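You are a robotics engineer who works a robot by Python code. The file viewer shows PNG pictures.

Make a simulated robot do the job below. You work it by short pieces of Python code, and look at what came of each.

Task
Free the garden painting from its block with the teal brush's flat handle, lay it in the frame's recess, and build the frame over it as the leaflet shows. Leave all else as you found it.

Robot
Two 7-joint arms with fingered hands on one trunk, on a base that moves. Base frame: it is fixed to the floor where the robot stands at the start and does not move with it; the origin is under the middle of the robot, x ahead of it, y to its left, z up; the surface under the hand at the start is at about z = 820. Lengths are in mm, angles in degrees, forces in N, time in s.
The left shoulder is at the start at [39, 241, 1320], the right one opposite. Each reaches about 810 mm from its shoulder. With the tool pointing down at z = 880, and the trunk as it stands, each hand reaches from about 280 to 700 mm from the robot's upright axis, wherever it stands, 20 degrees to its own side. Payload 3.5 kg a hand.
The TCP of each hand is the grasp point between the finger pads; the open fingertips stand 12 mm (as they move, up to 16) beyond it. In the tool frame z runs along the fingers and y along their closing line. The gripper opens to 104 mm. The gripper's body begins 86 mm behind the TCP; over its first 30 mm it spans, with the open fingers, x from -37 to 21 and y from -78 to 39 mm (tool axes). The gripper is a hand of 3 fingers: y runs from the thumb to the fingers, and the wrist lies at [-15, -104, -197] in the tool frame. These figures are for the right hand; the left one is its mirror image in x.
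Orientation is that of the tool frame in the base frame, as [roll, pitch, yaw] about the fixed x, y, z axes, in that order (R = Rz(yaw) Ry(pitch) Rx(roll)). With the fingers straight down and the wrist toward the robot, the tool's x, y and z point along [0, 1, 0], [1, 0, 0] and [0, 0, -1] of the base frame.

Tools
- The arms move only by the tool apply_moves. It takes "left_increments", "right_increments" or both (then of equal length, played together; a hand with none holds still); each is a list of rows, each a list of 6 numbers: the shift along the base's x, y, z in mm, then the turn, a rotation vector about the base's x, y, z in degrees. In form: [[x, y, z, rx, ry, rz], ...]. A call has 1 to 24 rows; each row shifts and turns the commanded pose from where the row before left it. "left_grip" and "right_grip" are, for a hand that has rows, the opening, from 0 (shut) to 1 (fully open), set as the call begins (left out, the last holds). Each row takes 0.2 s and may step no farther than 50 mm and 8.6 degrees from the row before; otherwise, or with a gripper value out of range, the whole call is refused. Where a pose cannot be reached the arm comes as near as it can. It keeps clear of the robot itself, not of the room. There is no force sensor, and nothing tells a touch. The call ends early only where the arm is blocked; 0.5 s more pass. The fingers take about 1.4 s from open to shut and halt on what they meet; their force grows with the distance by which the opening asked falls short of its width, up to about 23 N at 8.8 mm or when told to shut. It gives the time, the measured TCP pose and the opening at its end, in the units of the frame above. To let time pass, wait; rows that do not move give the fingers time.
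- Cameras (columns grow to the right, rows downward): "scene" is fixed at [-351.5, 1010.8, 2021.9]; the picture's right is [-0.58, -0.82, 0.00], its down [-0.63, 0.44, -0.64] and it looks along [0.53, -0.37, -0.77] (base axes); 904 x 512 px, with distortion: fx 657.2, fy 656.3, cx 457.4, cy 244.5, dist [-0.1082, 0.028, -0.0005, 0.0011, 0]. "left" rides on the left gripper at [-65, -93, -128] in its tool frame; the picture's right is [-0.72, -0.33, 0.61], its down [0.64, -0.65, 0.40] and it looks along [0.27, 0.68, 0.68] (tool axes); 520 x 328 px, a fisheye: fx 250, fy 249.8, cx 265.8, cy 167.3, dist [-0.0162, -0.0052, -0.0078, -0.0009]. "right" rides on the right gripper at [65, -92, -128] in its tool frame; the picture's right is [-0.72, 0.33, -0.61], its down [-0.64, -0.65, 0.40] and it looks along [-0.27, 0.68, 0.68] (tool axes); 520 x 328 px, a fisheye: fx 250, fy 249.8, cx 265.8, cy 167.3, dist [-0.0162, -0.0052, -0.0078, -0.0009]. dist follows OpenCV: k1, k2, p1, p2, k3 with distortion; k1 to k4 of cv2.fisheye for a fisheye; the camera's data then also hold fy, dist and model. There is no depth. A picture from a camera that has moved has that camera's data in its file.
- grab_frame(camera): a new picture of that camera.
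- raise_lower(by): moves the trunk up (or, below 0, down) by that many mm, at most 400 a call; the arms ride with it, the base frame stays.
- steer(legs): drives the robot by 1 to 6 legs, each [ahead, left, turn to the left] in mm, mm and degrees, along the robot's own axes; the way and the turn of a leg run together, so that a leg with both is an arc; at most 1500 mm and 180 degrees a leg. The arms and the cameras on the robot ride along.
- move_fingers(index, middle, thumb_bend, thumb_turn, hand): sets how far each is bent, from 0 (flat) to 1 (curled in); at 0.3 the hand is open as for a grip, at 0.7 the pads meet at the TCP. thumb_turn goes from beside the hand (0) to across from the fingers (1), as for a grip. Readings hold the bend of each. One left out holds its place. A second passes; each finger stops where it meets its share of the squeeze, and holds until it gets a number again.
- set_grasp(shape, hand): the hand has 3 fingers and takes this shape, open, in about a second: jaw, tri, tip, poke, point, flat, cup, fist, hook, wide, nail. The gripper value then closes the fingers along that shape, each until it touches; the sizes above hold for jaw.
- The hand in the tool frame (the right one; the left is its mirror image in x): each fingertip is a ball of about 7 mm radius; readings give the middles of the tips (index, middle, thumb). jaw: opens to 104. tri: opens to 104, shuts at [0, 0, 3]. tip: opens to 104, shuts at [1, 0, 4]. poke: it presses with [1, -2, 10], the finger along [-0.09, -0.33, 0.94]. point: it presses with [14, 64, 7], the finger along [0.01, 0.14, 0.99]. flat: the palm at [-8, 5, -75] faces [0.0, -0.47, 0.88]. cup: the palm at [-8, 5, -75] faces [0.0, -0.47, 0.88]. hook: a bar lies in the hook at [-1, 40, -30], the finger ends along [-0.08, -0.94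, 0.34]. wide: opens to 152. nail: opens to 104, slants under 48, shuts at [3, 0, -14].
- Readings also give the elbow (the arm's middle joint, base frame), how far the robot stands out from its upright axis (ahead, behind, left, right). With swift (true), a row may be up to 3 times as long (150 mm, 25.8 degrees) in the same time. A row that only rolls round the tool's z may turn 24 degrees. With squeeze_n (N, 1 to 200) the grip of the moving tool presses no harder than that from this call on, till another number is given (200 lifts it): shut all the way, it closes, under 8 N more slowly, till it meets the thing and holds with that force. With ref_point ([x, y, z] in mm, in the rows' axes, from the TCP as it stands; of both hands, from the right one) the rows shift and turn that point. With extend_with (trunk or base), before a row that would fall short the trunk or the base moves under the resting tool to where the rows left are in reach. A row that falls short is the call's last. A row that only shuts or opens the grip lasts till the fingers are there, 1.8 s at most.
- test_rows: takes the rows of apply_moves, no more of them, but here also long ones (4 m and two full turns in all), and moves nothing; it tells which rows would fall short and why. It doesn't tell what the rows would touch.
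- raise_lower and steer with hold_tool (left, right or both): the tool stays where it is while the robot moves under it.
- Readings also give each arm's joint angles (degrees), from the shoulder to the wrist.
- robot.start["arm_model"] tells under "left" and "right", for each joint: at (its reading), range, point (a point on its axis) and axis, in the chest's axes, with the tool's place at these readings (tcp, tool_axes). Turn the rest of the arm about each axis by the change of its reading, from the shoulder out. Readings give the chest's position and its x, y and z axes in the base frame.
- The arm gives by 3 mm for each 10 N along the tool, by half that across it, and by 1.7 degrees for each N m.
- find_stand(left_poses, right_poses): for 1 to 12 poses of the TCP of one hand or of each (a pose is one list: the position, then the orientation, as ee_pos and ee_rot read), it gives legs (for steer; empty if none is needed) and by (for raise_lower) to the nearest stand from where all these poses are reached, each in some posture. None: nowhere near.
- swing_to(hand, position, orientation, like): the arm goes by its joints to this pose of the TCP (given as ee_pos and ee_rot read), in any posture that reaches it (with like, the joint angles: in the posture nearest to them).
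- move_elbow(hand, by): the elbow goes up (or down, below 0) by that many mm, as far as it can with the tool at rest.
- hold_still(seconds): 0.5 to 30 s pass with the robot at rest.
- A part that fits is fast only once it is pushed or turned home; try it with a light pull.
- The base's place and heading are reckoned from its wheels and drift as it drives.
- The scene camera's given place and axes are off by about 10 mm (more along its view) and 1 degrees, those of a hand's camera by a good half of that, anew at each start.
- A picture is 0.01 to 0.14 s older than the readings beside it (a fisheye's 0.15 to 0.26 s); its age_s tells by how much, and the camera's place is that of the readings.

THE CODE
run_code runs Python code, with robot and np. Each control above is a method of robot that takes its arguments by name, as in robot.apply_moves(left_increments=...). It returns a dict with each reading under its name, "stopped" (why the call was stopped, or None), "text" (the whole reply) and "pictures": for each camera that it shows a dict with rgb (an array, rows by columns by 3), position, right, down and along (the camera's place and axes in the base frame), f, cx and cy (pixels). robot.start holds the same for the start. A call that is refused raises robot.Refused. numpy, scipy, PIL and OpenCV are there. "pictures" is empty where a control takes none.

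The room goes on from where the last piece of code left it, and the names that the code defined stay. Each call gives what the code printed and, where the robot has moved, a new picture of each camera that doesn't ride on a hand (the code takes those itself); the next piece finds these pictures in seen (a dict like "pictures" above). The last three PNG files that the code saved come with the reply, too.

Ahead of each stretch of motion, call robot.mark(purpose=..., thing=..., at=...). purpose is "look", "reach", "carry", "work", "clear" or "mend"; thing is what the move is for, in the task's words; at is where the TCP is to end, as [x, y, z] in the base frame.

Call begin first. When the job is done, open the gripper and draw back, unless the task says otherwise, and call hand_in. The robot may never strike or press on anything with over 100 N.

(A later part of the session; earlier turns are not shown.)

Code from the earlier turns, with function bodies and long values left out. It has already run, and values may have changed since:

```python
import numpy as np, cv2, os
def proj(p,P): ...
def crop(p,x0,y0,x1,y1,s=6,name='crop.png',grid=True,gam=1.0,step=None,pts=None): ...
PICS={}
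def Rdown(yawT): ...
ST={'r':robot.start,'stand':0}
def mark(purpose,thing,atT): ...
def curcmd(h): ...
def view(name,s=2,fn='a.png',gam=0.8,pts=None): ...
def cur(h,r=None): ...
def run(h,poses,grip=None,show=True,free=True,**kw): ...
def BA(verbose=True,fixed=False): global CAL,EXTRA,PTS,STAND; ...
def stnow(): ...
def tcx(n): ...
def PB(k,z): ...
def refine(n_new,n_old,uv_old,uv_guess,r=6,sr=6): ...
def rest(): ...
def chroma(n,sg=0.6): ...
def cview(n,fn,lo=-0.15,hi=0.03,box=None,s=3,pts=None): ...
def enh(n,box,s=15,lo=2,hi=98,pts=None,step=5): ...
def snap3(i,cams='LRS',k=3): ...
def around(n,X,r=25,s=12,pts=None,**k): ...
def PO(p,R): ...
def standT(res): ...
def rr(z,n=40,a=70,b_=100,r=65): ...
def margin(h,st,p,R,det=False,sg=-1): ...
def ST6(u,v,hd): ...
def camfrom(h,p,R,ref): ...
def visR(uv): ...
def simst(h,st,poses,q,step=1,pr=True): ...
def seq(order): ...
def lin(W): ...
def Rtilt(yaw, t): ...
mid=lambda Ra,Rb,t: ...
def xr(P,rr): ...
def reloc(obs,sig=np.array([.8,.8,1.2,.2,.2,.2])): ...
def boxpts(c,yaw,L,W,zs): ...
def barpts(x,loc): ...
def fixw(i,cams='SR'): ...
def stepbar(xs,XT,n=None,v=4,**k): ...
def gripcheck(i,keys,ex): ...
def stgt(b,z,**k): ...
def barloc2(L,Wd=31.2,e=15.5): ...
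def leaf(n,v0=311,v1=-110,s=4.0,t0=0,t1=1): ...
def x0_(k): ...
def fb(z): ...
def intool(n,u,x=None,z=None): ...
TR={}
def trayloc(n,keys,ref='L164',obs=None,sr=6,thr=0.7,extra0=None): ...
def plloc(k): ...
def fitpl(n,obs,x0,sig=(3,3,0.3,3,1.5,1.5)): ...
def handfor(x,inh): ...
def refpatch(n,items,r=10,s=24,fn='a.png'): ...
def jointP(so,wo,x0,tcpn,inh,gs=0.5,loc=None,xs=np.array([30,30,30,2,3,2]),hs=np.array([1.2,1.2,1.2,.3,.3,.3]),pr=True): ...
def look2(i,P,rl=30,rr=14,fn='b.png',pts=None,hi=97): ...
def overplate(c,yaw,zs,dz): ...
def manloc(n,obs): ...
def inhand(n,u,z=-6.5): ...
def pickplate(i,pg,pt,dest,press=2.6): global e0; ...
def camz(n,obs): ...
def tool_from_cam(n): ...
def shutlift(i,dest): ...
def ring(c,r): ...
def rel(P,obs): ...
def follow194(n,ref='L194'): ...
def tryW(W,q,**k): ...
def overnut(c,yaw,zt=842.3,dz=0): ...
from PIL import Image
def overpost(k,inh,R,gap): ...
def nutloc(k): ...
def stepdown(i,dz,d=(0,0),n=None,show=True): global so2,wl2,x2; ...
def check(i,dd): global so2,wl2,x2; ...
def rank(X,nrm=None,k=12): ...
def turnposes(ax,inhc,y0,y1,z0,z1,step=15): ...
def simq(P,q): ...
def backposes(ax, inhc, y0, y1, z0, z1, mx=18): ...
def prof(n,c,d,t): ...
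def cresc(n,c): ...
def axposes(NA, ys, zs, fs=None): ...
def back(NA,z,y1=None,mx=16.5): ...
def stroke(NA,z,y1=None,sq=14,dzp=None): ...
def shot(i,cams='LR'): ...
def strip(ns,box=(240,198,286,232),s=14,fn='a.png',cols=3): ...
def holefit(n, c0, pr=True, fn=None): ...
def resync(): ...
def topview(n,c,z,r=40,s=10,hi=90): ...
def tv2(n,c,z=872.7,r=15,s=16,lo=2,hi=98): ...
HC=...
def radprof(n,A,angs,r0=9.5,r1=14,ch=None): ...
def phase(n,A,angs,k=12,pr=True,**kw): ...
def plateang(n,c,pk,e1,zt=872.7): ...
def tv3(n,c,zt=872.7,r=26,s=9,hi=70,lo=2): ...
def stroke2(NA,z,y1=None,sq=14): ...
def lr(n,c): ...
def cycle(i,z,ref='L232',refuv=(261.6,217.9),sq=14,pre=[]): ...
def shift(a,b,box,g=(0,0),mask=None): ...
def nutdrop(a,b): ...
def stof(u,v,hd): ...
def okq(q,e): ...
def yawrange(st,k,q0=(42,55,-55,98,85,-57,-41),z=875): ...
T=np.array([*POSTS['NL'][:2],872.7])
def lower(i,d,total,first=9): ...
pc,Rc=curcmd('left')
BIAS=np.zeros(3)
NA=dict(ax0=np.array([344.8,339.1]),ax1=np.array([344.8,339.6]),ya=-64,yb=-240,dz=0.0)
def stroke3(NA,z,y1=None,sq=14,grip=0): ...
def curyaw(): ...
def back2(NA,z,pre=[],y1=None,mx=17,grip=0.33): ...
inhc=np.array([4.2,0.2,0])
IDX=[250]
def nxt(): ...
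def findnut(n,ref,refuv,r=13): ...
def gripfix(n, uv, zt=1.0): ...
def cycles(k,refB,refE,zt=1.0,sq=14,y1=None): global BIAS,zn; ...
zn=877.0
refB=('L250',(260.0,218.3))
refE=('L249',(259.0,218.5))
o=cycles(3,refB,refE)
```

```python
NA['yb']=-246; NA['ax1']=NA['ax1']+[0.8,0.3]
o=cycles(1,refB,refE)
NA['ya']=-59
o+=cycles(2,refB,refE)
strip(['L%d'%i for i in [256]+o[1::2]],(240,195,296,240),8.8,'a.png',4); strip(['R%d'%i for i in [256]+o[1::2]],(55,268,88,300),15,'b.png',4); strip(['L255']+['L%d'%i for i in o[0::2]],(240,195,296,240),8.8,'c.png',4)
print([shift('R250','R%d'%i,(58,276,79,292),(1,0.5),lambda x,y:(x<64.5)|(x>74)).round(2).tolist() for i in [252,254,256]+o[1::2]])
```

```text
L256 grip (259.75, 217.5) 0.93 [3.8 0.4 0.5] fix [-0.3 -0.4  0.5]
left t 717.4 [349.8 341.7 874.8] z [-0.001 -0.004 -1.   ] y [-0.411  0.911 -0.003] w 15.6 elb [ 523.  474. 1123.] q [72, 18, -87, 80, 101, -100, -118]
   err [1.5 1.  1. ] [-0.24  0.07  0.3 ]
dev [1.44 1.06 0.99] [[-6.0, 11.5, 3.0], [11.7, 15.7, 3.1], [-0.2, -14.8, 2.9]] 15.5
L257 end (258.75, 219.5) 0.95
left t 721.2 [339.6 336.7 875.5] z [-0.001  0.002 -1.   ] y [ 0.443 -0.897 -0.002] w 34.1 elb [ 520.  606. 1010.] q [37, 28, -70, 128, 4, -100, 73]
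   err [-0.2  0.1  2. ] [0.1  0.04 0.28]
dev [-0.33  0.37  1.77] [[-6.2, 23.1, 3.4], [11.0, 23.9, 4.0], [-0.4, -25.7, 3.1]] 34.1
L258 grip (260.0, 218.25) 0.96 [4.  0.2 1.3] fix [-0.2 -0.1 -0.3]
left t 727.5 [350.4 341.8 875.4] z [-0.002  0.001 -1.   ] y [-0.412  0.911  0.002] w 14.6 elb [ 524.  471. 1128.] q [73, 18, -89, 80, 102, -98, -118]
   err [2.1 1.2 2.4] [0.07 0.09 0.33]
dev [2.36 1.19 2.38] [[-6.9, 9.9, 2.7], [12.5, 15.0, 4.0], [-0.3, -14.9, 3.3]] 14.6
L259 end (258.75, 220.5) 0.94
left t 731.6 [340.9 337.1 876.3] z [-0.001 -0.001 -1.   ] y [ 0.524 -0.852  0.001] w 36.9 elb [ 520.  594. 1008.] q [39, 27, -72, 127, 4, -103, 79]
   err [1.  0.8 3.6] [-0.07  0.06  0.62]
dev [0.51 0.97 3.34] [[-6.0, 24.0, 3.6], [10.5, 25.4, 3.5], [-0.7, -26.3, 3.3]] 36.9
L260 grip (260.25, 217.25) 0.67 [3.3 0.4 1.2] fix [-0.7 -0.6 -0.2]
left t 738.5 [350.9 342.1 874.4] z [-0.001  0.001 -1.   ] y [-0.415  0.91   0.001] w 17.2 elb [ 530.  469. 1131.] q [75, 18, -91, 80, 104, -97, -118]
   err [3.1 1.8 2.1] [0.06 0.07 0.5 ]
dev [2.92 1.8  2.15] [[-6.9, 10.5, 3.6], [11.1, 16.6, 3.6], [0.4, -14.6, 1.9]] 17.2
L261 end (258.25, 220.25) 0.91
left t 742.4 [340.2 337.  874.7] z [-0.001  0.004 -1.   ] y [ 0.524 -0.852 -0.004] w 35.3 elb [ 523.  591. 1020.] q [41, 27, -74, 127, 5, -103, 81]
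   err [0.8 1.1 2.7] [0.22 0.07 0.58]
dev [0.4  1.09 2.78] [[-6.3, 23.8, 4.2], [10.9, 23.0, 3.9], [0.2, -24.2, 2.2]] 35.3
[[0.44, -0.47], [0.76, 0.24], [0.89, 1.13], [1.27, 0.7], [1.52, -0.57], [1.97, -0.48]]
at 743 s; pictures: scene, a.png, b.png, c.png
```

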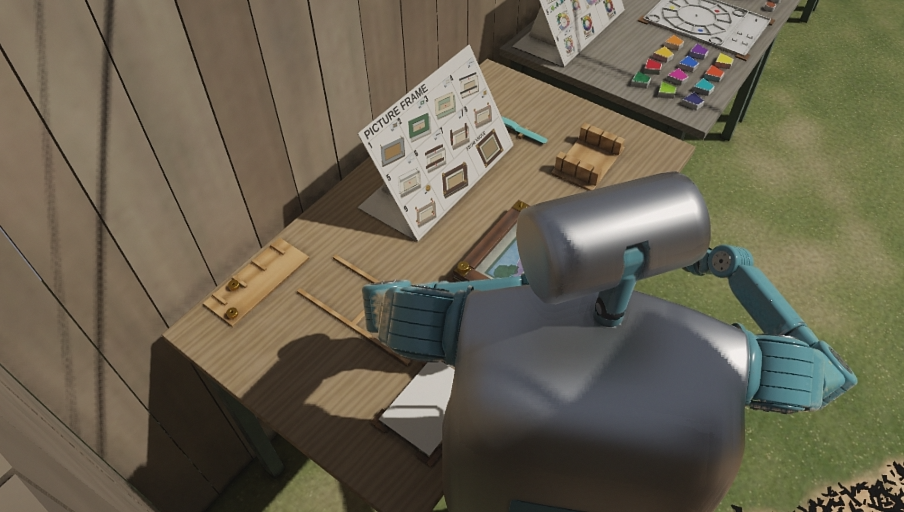

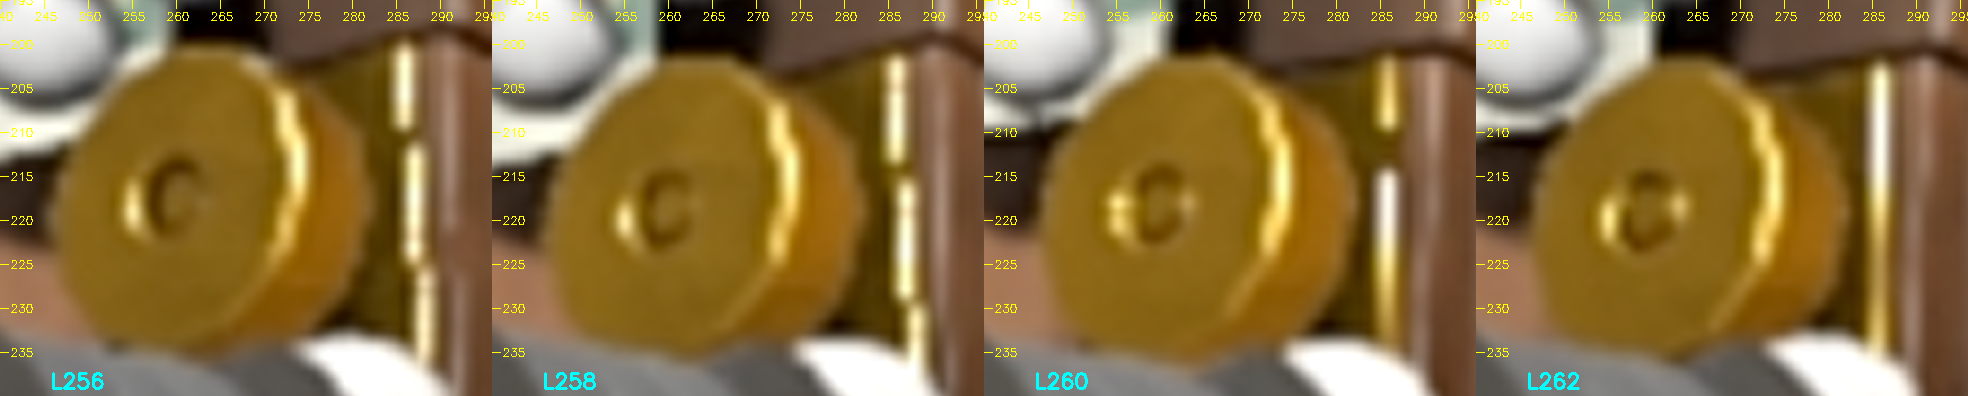

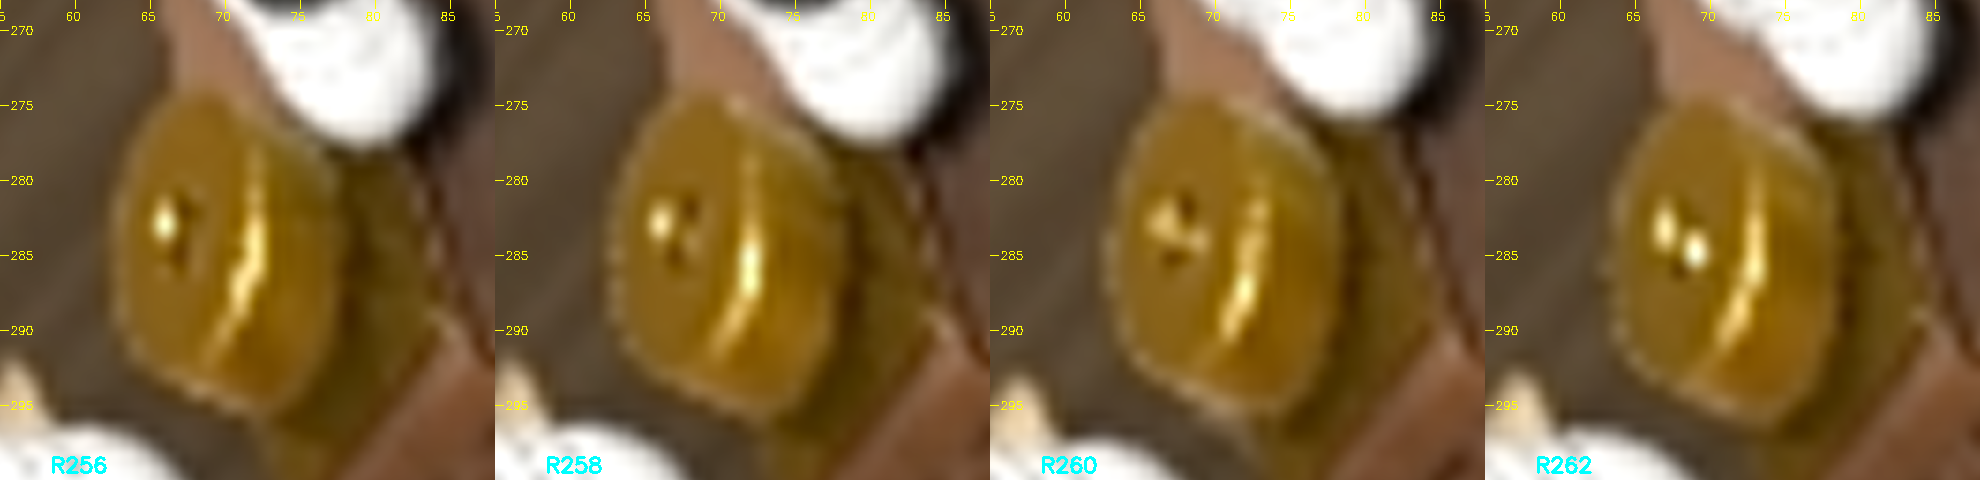

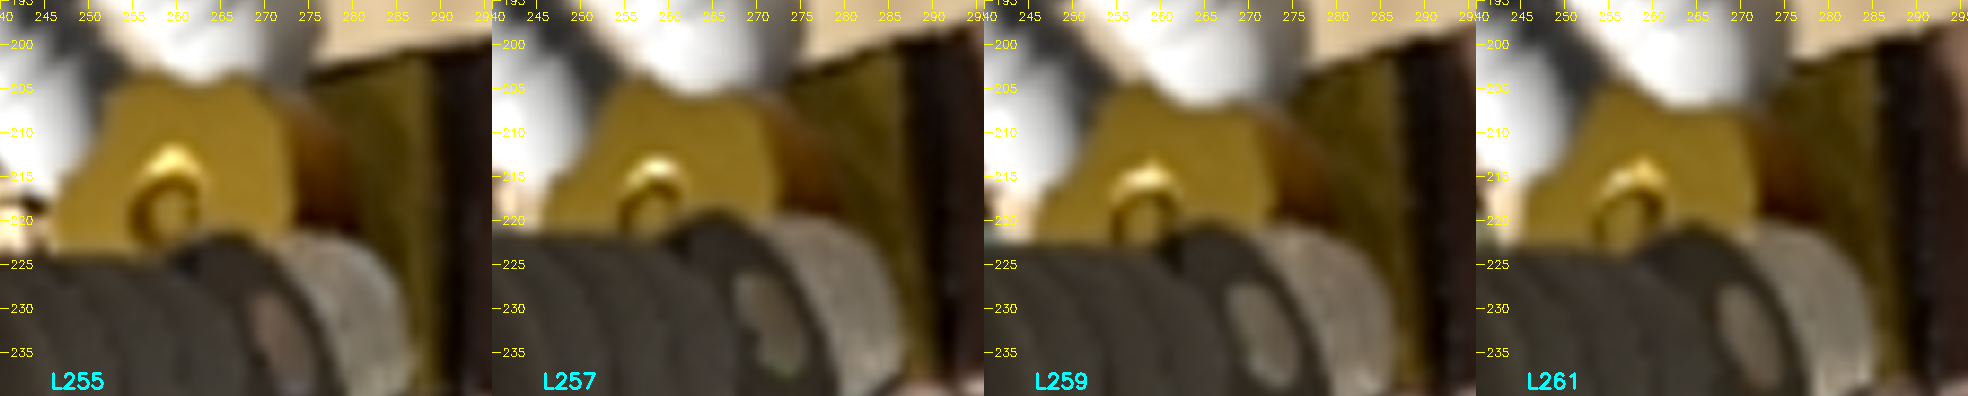

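```python
refB=('L262',findnut('L262',*refB)[0]); print(refB, findnut('L262','L260',HC['L260']))
refB=('L262',(259.7,218.5)); refE=('L261',(258.2,220.2))
o=cycles(2,refB,refE,zt=0.6)
B=[i for i in o if 'R%d'%i in PICS]; E_=[i for i in o if i not in B]
strip(['L%d'%i for i in [262]+B],(240,195,296,240),8.8,'a.png',4); strip(['R%d'%i for i in [262]+B],(55,268,88,300),15,'b.png',4); strip(['L261']+['L%d'%i for i in E_],(240,195,296,240),8.8,'c.png',4)
print([shift('R250','R%d'%i,(58,276,79,292),(2,0.5),lambda x,y:(x<64.5)|(x>74)).round(2).tolist() for i in [262]+B])
```

```text
('L262', (260.0, 218.0)) ((260.25, 217.75), 0.953558087348938)
L262 grip (259.75, 218.5) 1.0 [4.1 0.2 1.1] fix [-0.1 -0.  -0.5]
left t 748.8 [349.3 341.4 873.9] z [-0.005  0.001 -1.   ] y [-0.416  0.909  0.003] w 15.9 elb [ 528.  467. 1143.] q [77, 18, -95, 80, 107, -94, -119]
   err [1.5 1.2 2.6] [0.07 0.31 0.6 ]
dev [1.54 1.32 2.41] [[-6.6, 11.9, 3.5], [12.0, 15.4, 4.0], [0.2, -15.5, 1.5]] 15.9
L263 end (259.25, 219.5) 0.92
left t 752.7 [338.5 336.  874.5] z [-0.006 -0.003 -1.   ] y [ 0.523 -0.852 -0.001] w 35.4 elb [ 529.  584. 1021.] q [43, 28, -76, 127, 6, -103, 84]
   err [-0.8  0.1  3.5] [-0.15  0.33  0.57]
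dev [-0.75  0.23  3.43] [[-5.9, 24.2, 4.0], [10.3, 24.3, 4.8], [-0.2, -25.9, 3.4]] 35.4
L264 grip (258.25, 218.75) 0.94 [ 5.5 -0.1  0.9] fix [ 0.9  0.9 -0.3]
left t 759.0 [350.5 340.9 873.4] z [ 0.     0.002 -1.   ] y [-0.415  0.91   0.001] w 15.3 elb [ 526.  466. 1147.] q [77, 17, -96, 79, 107, -94, -120]
   err [2.2 0.1 3. ] [ 0.1  -0.02  0.55]
dev [ 2.22 -0.29  3.16] [[-6.5, 9.7, 3.0], [10.3, 16.3, 4.2], [-0.9, -14.2, 3.0]] 15.3
L265 end (257.25, 219.25) 0.9
left t 763.0 [339.9 336.7 873.7] z [-0.001 -0.001 -1.   ] y [ 0.523 -0.852  0.   ] w 35.7 elb [ 537.  577. 1030.] q [46, 28, -79, 127, 8, -102, 86]
   err [0.  0.2 3.5] [-0.05  0.08  0.52]
dev [-0.18  0.51  3.15] [[-6.0, 24.5, 4.1], [10.9, 24.1, 4.1], [-0.3, -25.3, 3.2]] 35.7
[[1.97, -0.48], [2.25, 0.47], [2.62, 0.36]]
at 763 s; pictures: scene, a.png, b.png, c.png
```

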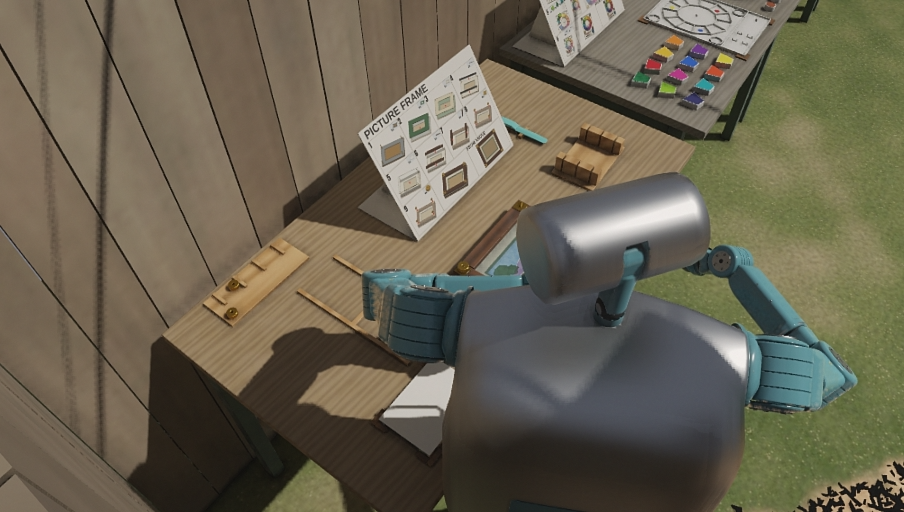

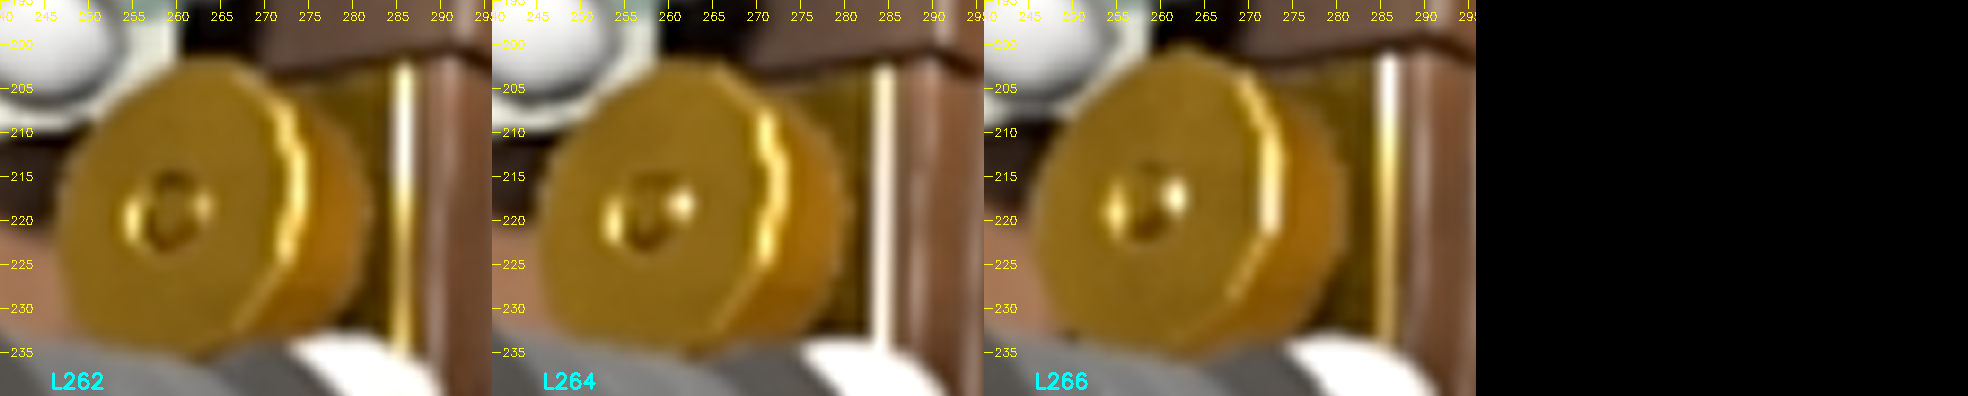

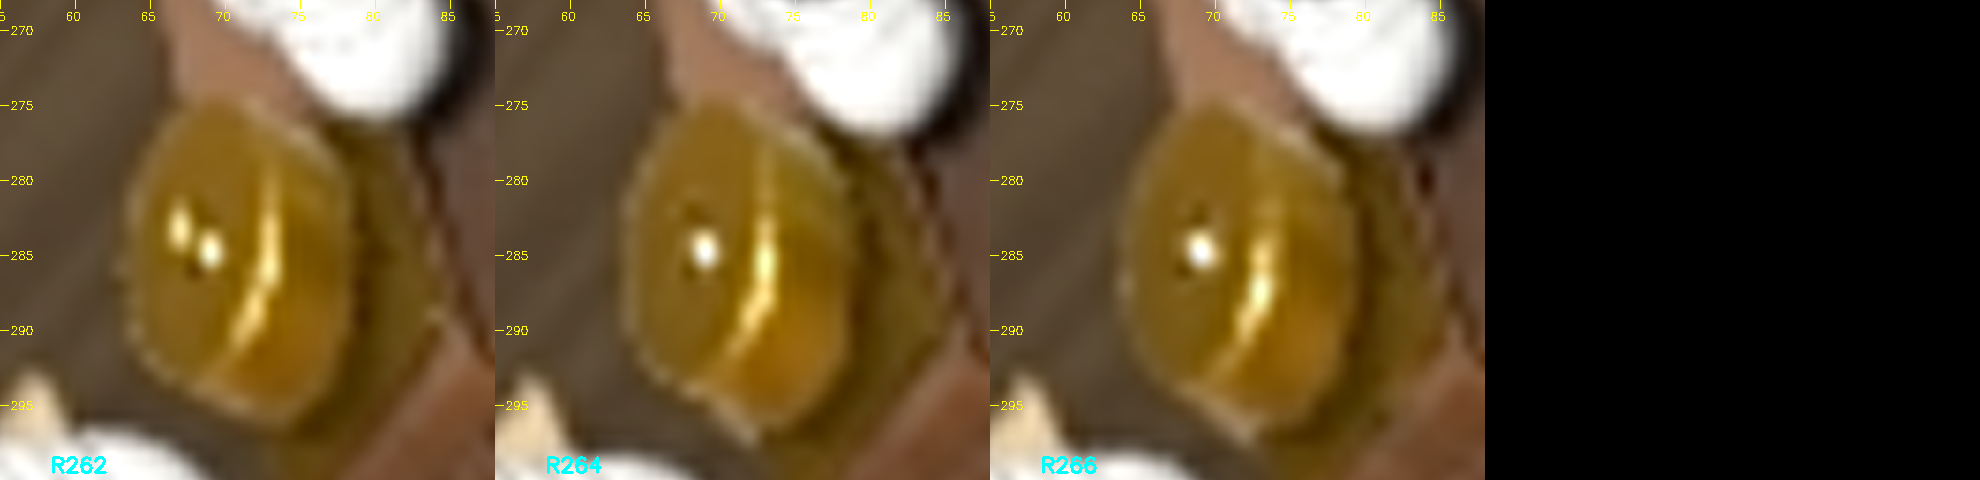

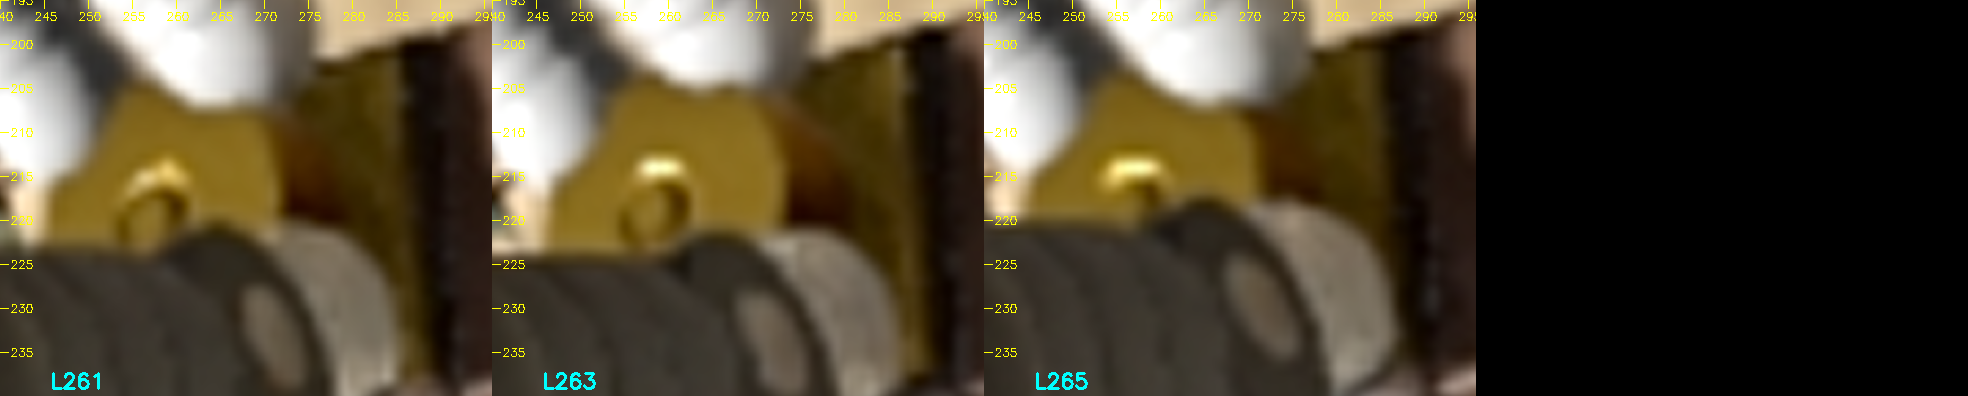

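```python
def final(refB,zt=0.7,xg=2.5,piece=45,sq=16):
    global BIAS,zn,inhc
    n='L%d'%IDX[0]; uv,sc=findnut(n,*refB); HC[n]=uv; dv,h=gripfix(n,uv,zt); print(n,'grip',uv,round(sc,2),h.round(1),'fix',dv.round(1))
    assert sc>0.6 and np.abs(dv).max()<4
    BIAS=BIAS-dv*[0.6,0.6,1.0]; old=inhc.copy(); inhc=np.array([xg,0.2,0]); y=curyaw(); out=[]; g=0
    while y>NA['yb']+5:
        y=max(y-piece,NA['yb']); zn=stroke3(NA,zn,y1=y,sq=sq,grip=g); g=None
        r=ST['r']; i=nxt(); snap3(i,'LR',k=4); EXTRA['L%d'%i]=EXTRA['L209']; EXTRA['R%d'%i]=EXTRA['R210']; out.append(i)
        print('   ',round(y),r['left_fingertips'],r['left_grip_width'])
        if r['left_grip_width']<12.5 or r['left_fingertips'][2][1]>-12.5 or r['left_fingertips'][2][0]<-3: print('GIVES'); break
    inhc=old; return out
o=final(refB)
strip(['L%d'%i for i in o],(240,195,296,240),8.8,'a.png',4); strip(['R%d'%i for i in o],(55,268,88,300),15,'b.png',4)
```

```text
L266 grip (259.0, 217.75) 0.76 [4.5 0.2 0.6] fix [0.2 0.1 0.1]
left t 765.3 [341.1 339.3 873. ] z [ 0.003 -0.002 -1.   ] y [-0.236 -0.972  0.001] w 16.9 elb [ 598.  609. 1097.] q [56, 45, -85, 128, 26, -63, 50]
   err [-0.4 -0.3  2.8] [-0.13 -0.18  0.36]
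    -104 [[-6.3, 14.7, 3.1], [11.0, 14.1, 3.9], [-2.6, -15.2, 3.6]] 16.9
left t 766.9 [341.6 341.8 873.1] z [-0.002 -0.003 -1.   ] y [-0.853 -0.522  0.003] w 16.0 elb [ 616.  581. 1153.] q [75, 46, -99, 114, 76, -39, -17]
   err [-1.4  0.6  3. ] [-0.16  0.12  0.49]
    -149 [[-4.9, 13.9, 2.7], [11.9, 12.8, 3.1], [-2.6, -15.2, 3.6]] 16.0
left t 768.6 [344.8 343.8 873.2] z [-0.006 -0.    -1.   ] y [-0.972  0.234  0.006] w 15.6 elb [ 588.  531. 1147.] q [76, 34, -96, 96, 110, -63, -79]
   err [-0.3  2.3  3.1] [-0.01  0.36  0.49]
    -194 [[-5.6, 11.8, 2.9], [11.9, 14.2, 3.6], [-4.3, -14.1, 1.0]] 15.6
GIVES
at 769 s; pictures: scene, a.png, b.png
```

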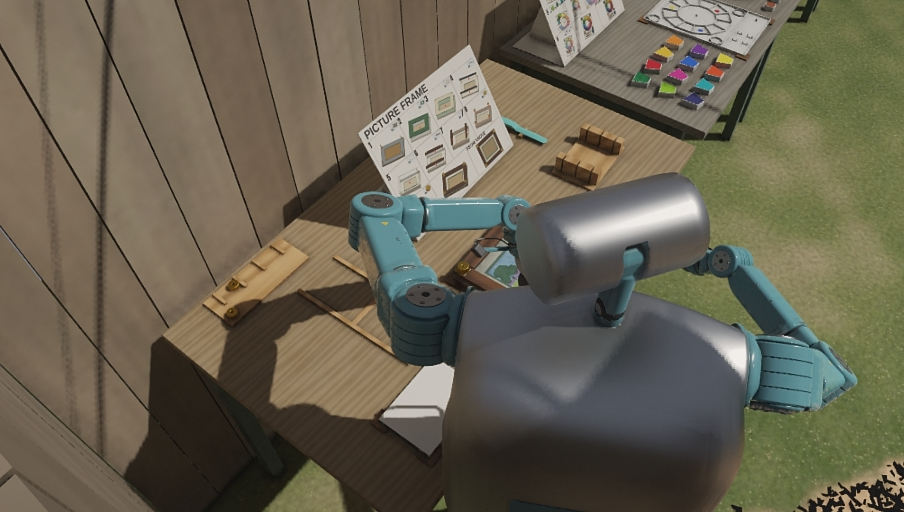

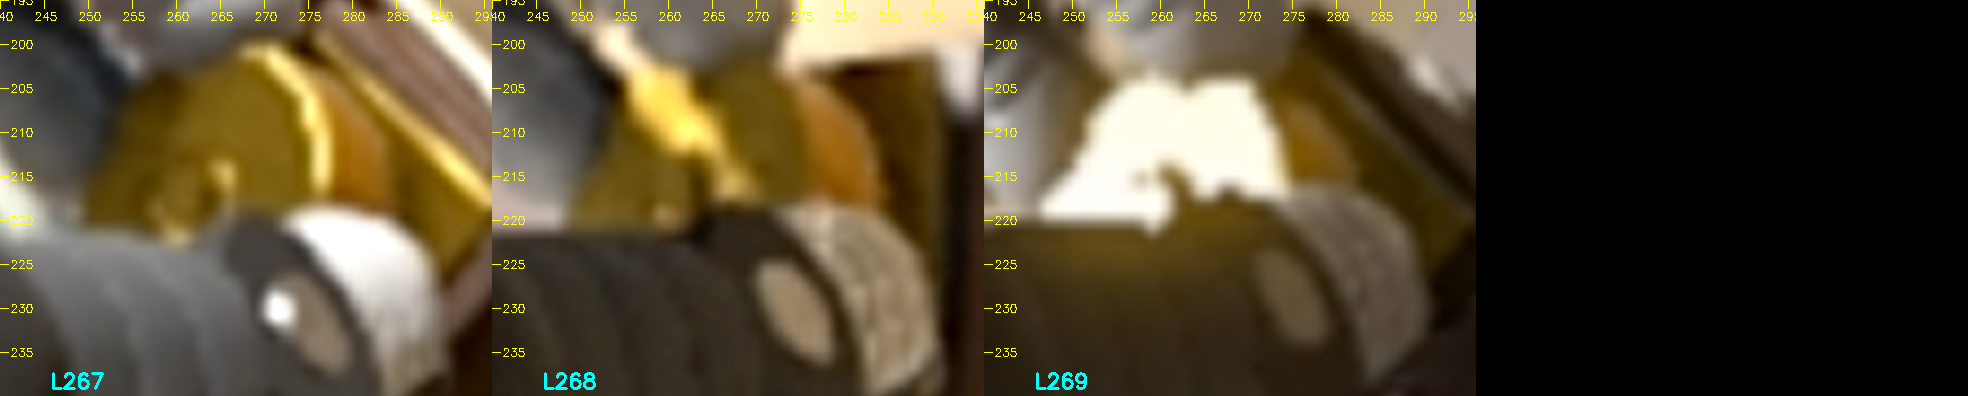

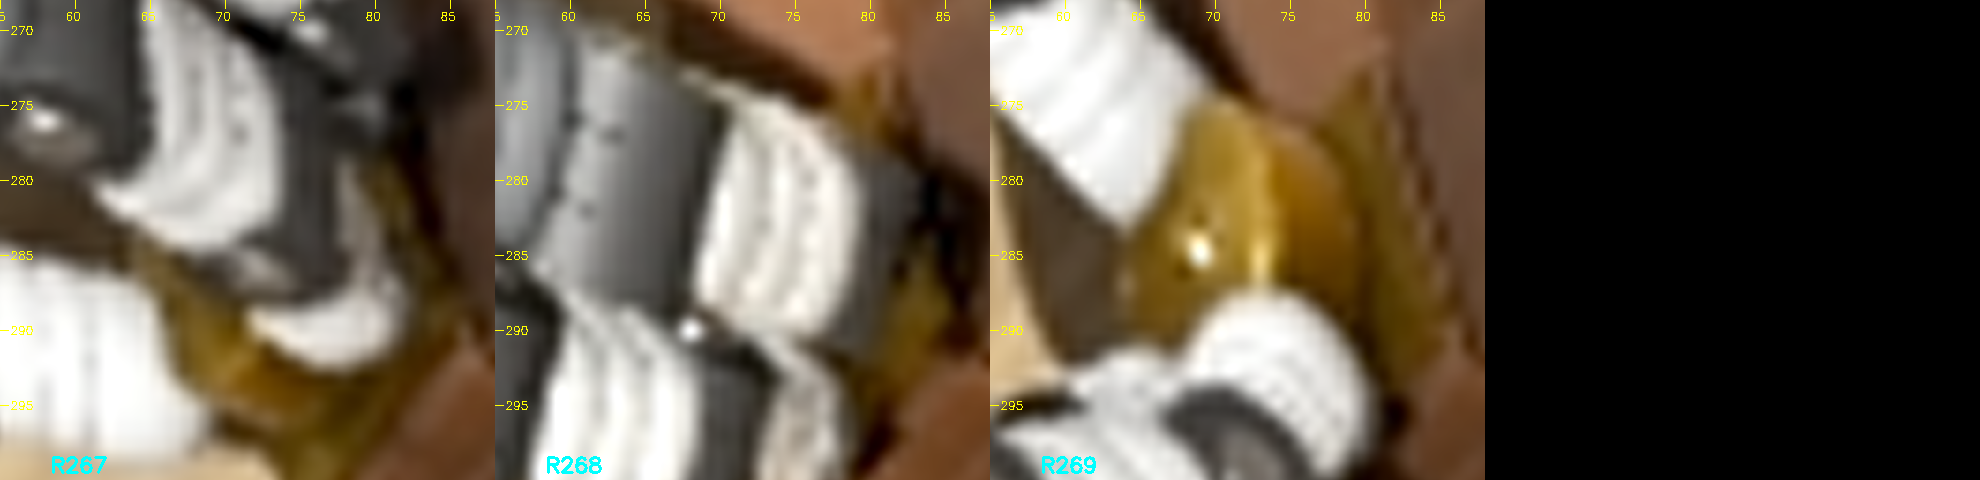

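```python
rest(); snap3(270,'R',k=8)
old=inhc.copy(); inhc=np.array([2.5,0.2,0]); zn=stroke3(NA,zn,y1=-209,sq=16,grip=None); inhc=old; IDX[0]=271; shot(271)
strip(['R266','R270','R271'],(58,270,86,298),23,'b.png',3)
```

```text
left t 769.9 [346.2 344.7 873.6] z [-0.003  0.004 -1.   ] y [-0.879  0.477  0.005] w 14.7 elb [ 572.  509. 1149.] q [76, 29, -95, 90, 111, -73, -92]
   err [0.5 3.4 3.5] [0.21 0.2  0.53]
dev [0.47 3.81 3.25] [[-6.1, 9.9, 1.8], [11.9, 14.2, 3.6], [-5.4, -12.6, 2.2]] 15.3
at 770 s; pictures: scene, b.png
```

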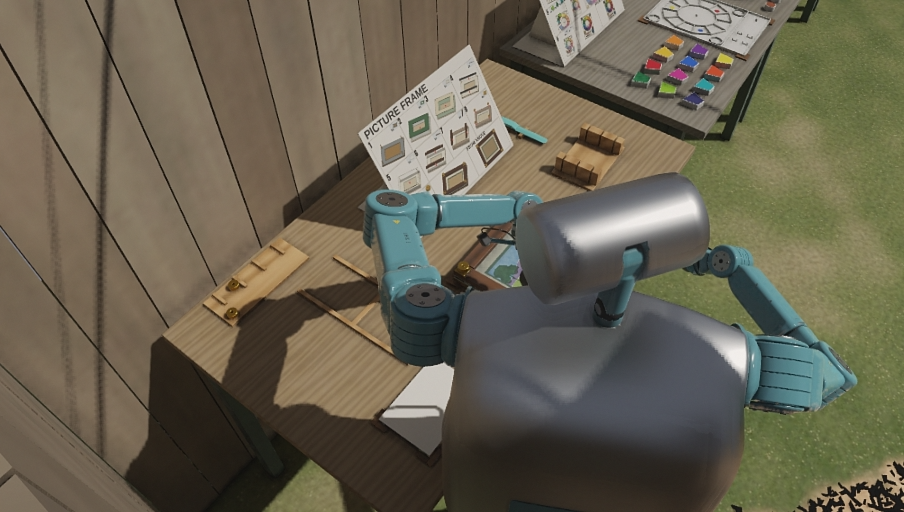

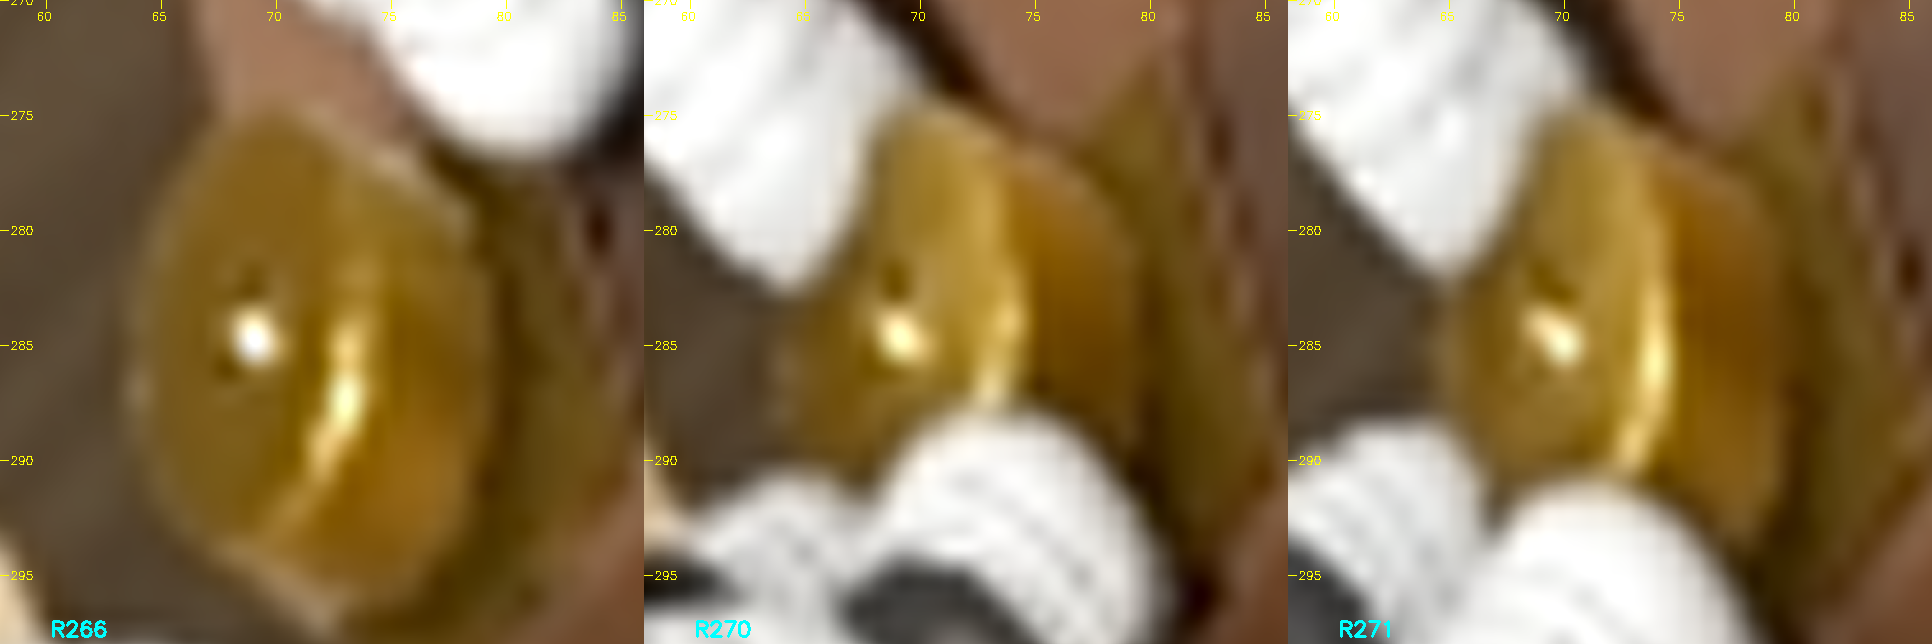

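```python
pc,Rc=curcmd('left'); c=np.r_[NA['ax0']-BIAS[:2]+[-2,-1],pc[2]+24]
mark('clear','nut',c)
ys=[-204,-196,-188]; P=[(pc,Rc)]+[(pc+(c-pc)*f,Rdown(y)) for f,y in zip([0.25,0.65,1],ys)]+[(c,Rdown(y)) for y in np.linspace(-188,-72,8)[1:]]+[(c,Rdown(-64)),(c,Rdown(-59))]
print(simst('left',stnow(),P,ST['r']['left_joint angles'],pr=False))
run('left',P,grip=0.33,free=False); IDX[0]=272; shot(272)
uv=proj(tcx('L272'),T)[0]; print(uv)
a=enh('L266',(232,193,288,243),s=16); b=enh('L272',(int(uv[0])-27,int(uv[1])-25,int(uv[0])+29,int(uv[1])+25),s=16); Image.fromarray(np.hstack([a,b])).save('a.png')
strip(['R264','R266','R272'],(58,270,86,298),23,'b.png',3)
print(shift('R250','R272',(58,276,79,292),(2,0.5),lambda x,y:(x<64.5)|(x>74)).round(2))
```

```text
(array([  55.37914781,   29.60509995,  -85.2862277 ,  129.38366386,   15.29592586, -103.55394887,   92.75116176]), array([ 11.,  40.,  89., 109., -32.,  -0.]))
left t 774.3 [341.7 338.  896.9] z [ 0.001 -0.001 -1.   ] y [ 0.518 -0.855  0.002] w 35.9 elb [ 554.  553. 1063.] q [55, 30, -84, 130, 15, -104, 92]
   err [0.  0.4 2.8] [-0.06 -0.08  0.2 ]
dev [-0.45  0.26  3.14] [[-5.5, 24.0, 4.0], [11.9, 23.3, 3.7], [0.0, -26.5, 2.7]] 35.9
[281.0529898  225.52286154]
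[0.57 8.36]
at 775 s; pictures: scene, a.png, b.png
```

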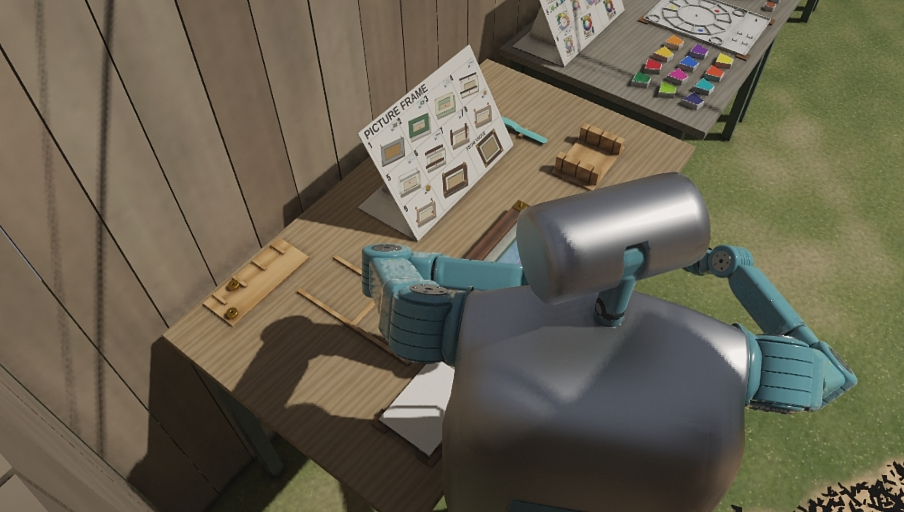

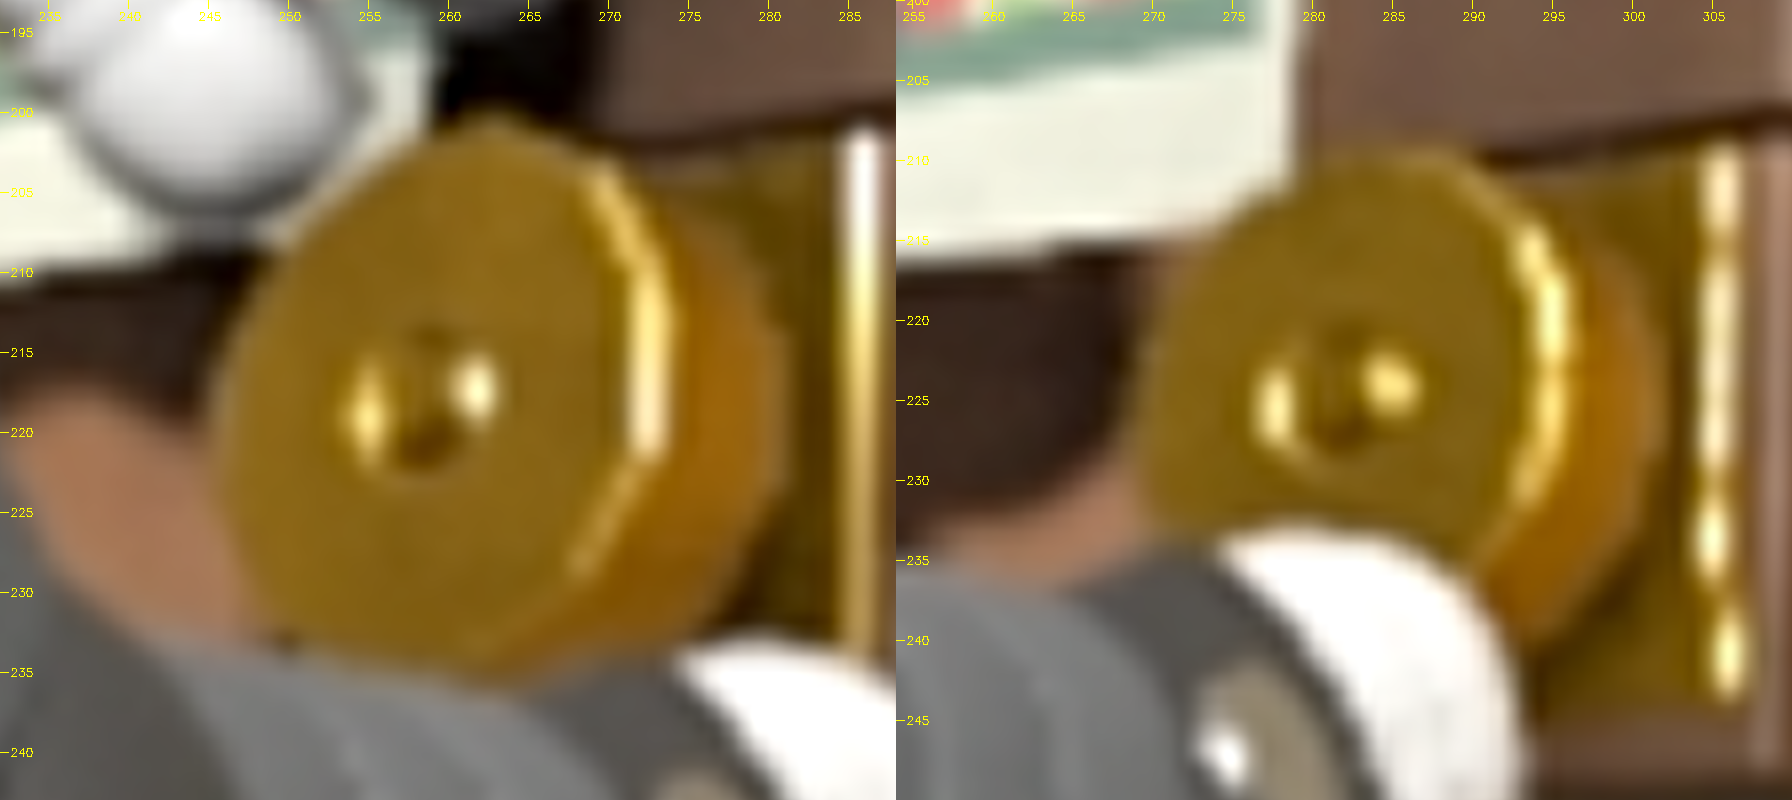

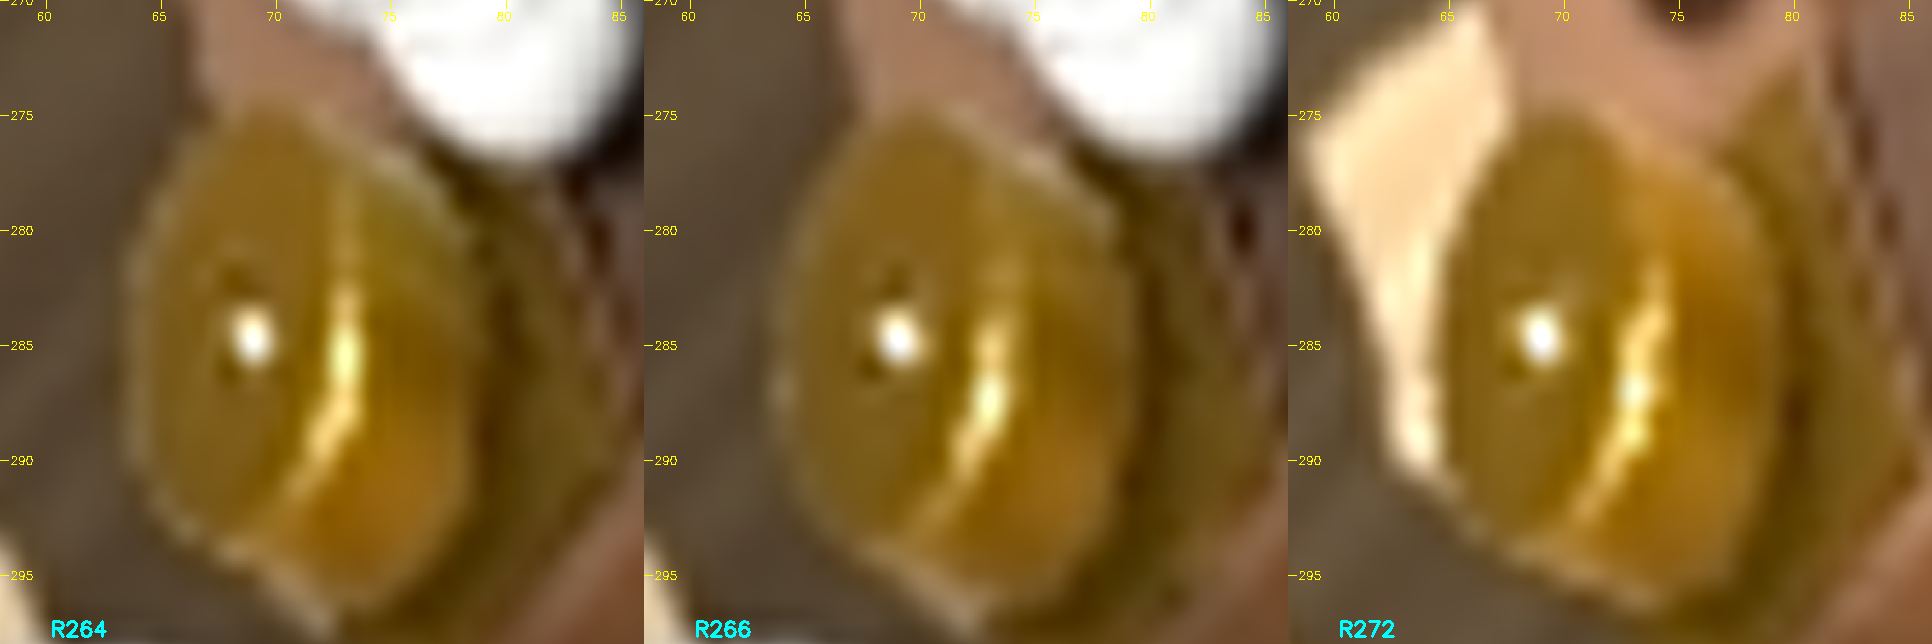

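```python
P=np.array([TR['N1'],TR['N2'],TR['rg3NR'],TR['rg3NL'],TR['rg2NL'],TR['rg2NR']])
for n,fn in (('L244','a.png'),('L246','b.png')):
    p=PICS[n]; print(n,proj(tcx(n),P).round(1)); crop(p,0,0,519,327,s=3,name=fn,gam=0.8,pts=proj(tcx(n),P))
snap3(273,'S',k=4); view('S273',s=2,fn='c.png')
print(ST['r']['left_joint angles'],cur('left')[0],curcmd('left')[0], curyaw())
```

```text
L244 [[249.8 189.5]
 [229.2 270.8]
 [280.3 196.3]
 [272.5 202.3]
 [327.4 155.1]
 [333.9 149.5]]
L246 [[225.8 179.1]
 [203.5 267.2]
 [256.9 184.9]
 [248.8 191.8]
 [306.9 137.9]
 [314.  131.5]]
[55.0, 29.6, -84.5, 130.1, 15.2, -104.3, 92.4] [341.25486906 337.83583864 897.22383326] [341.70555729 337.57232993 894.08057434] -59.00000000000001
at 775 s; pictures: a.png, b.png, c.png
```

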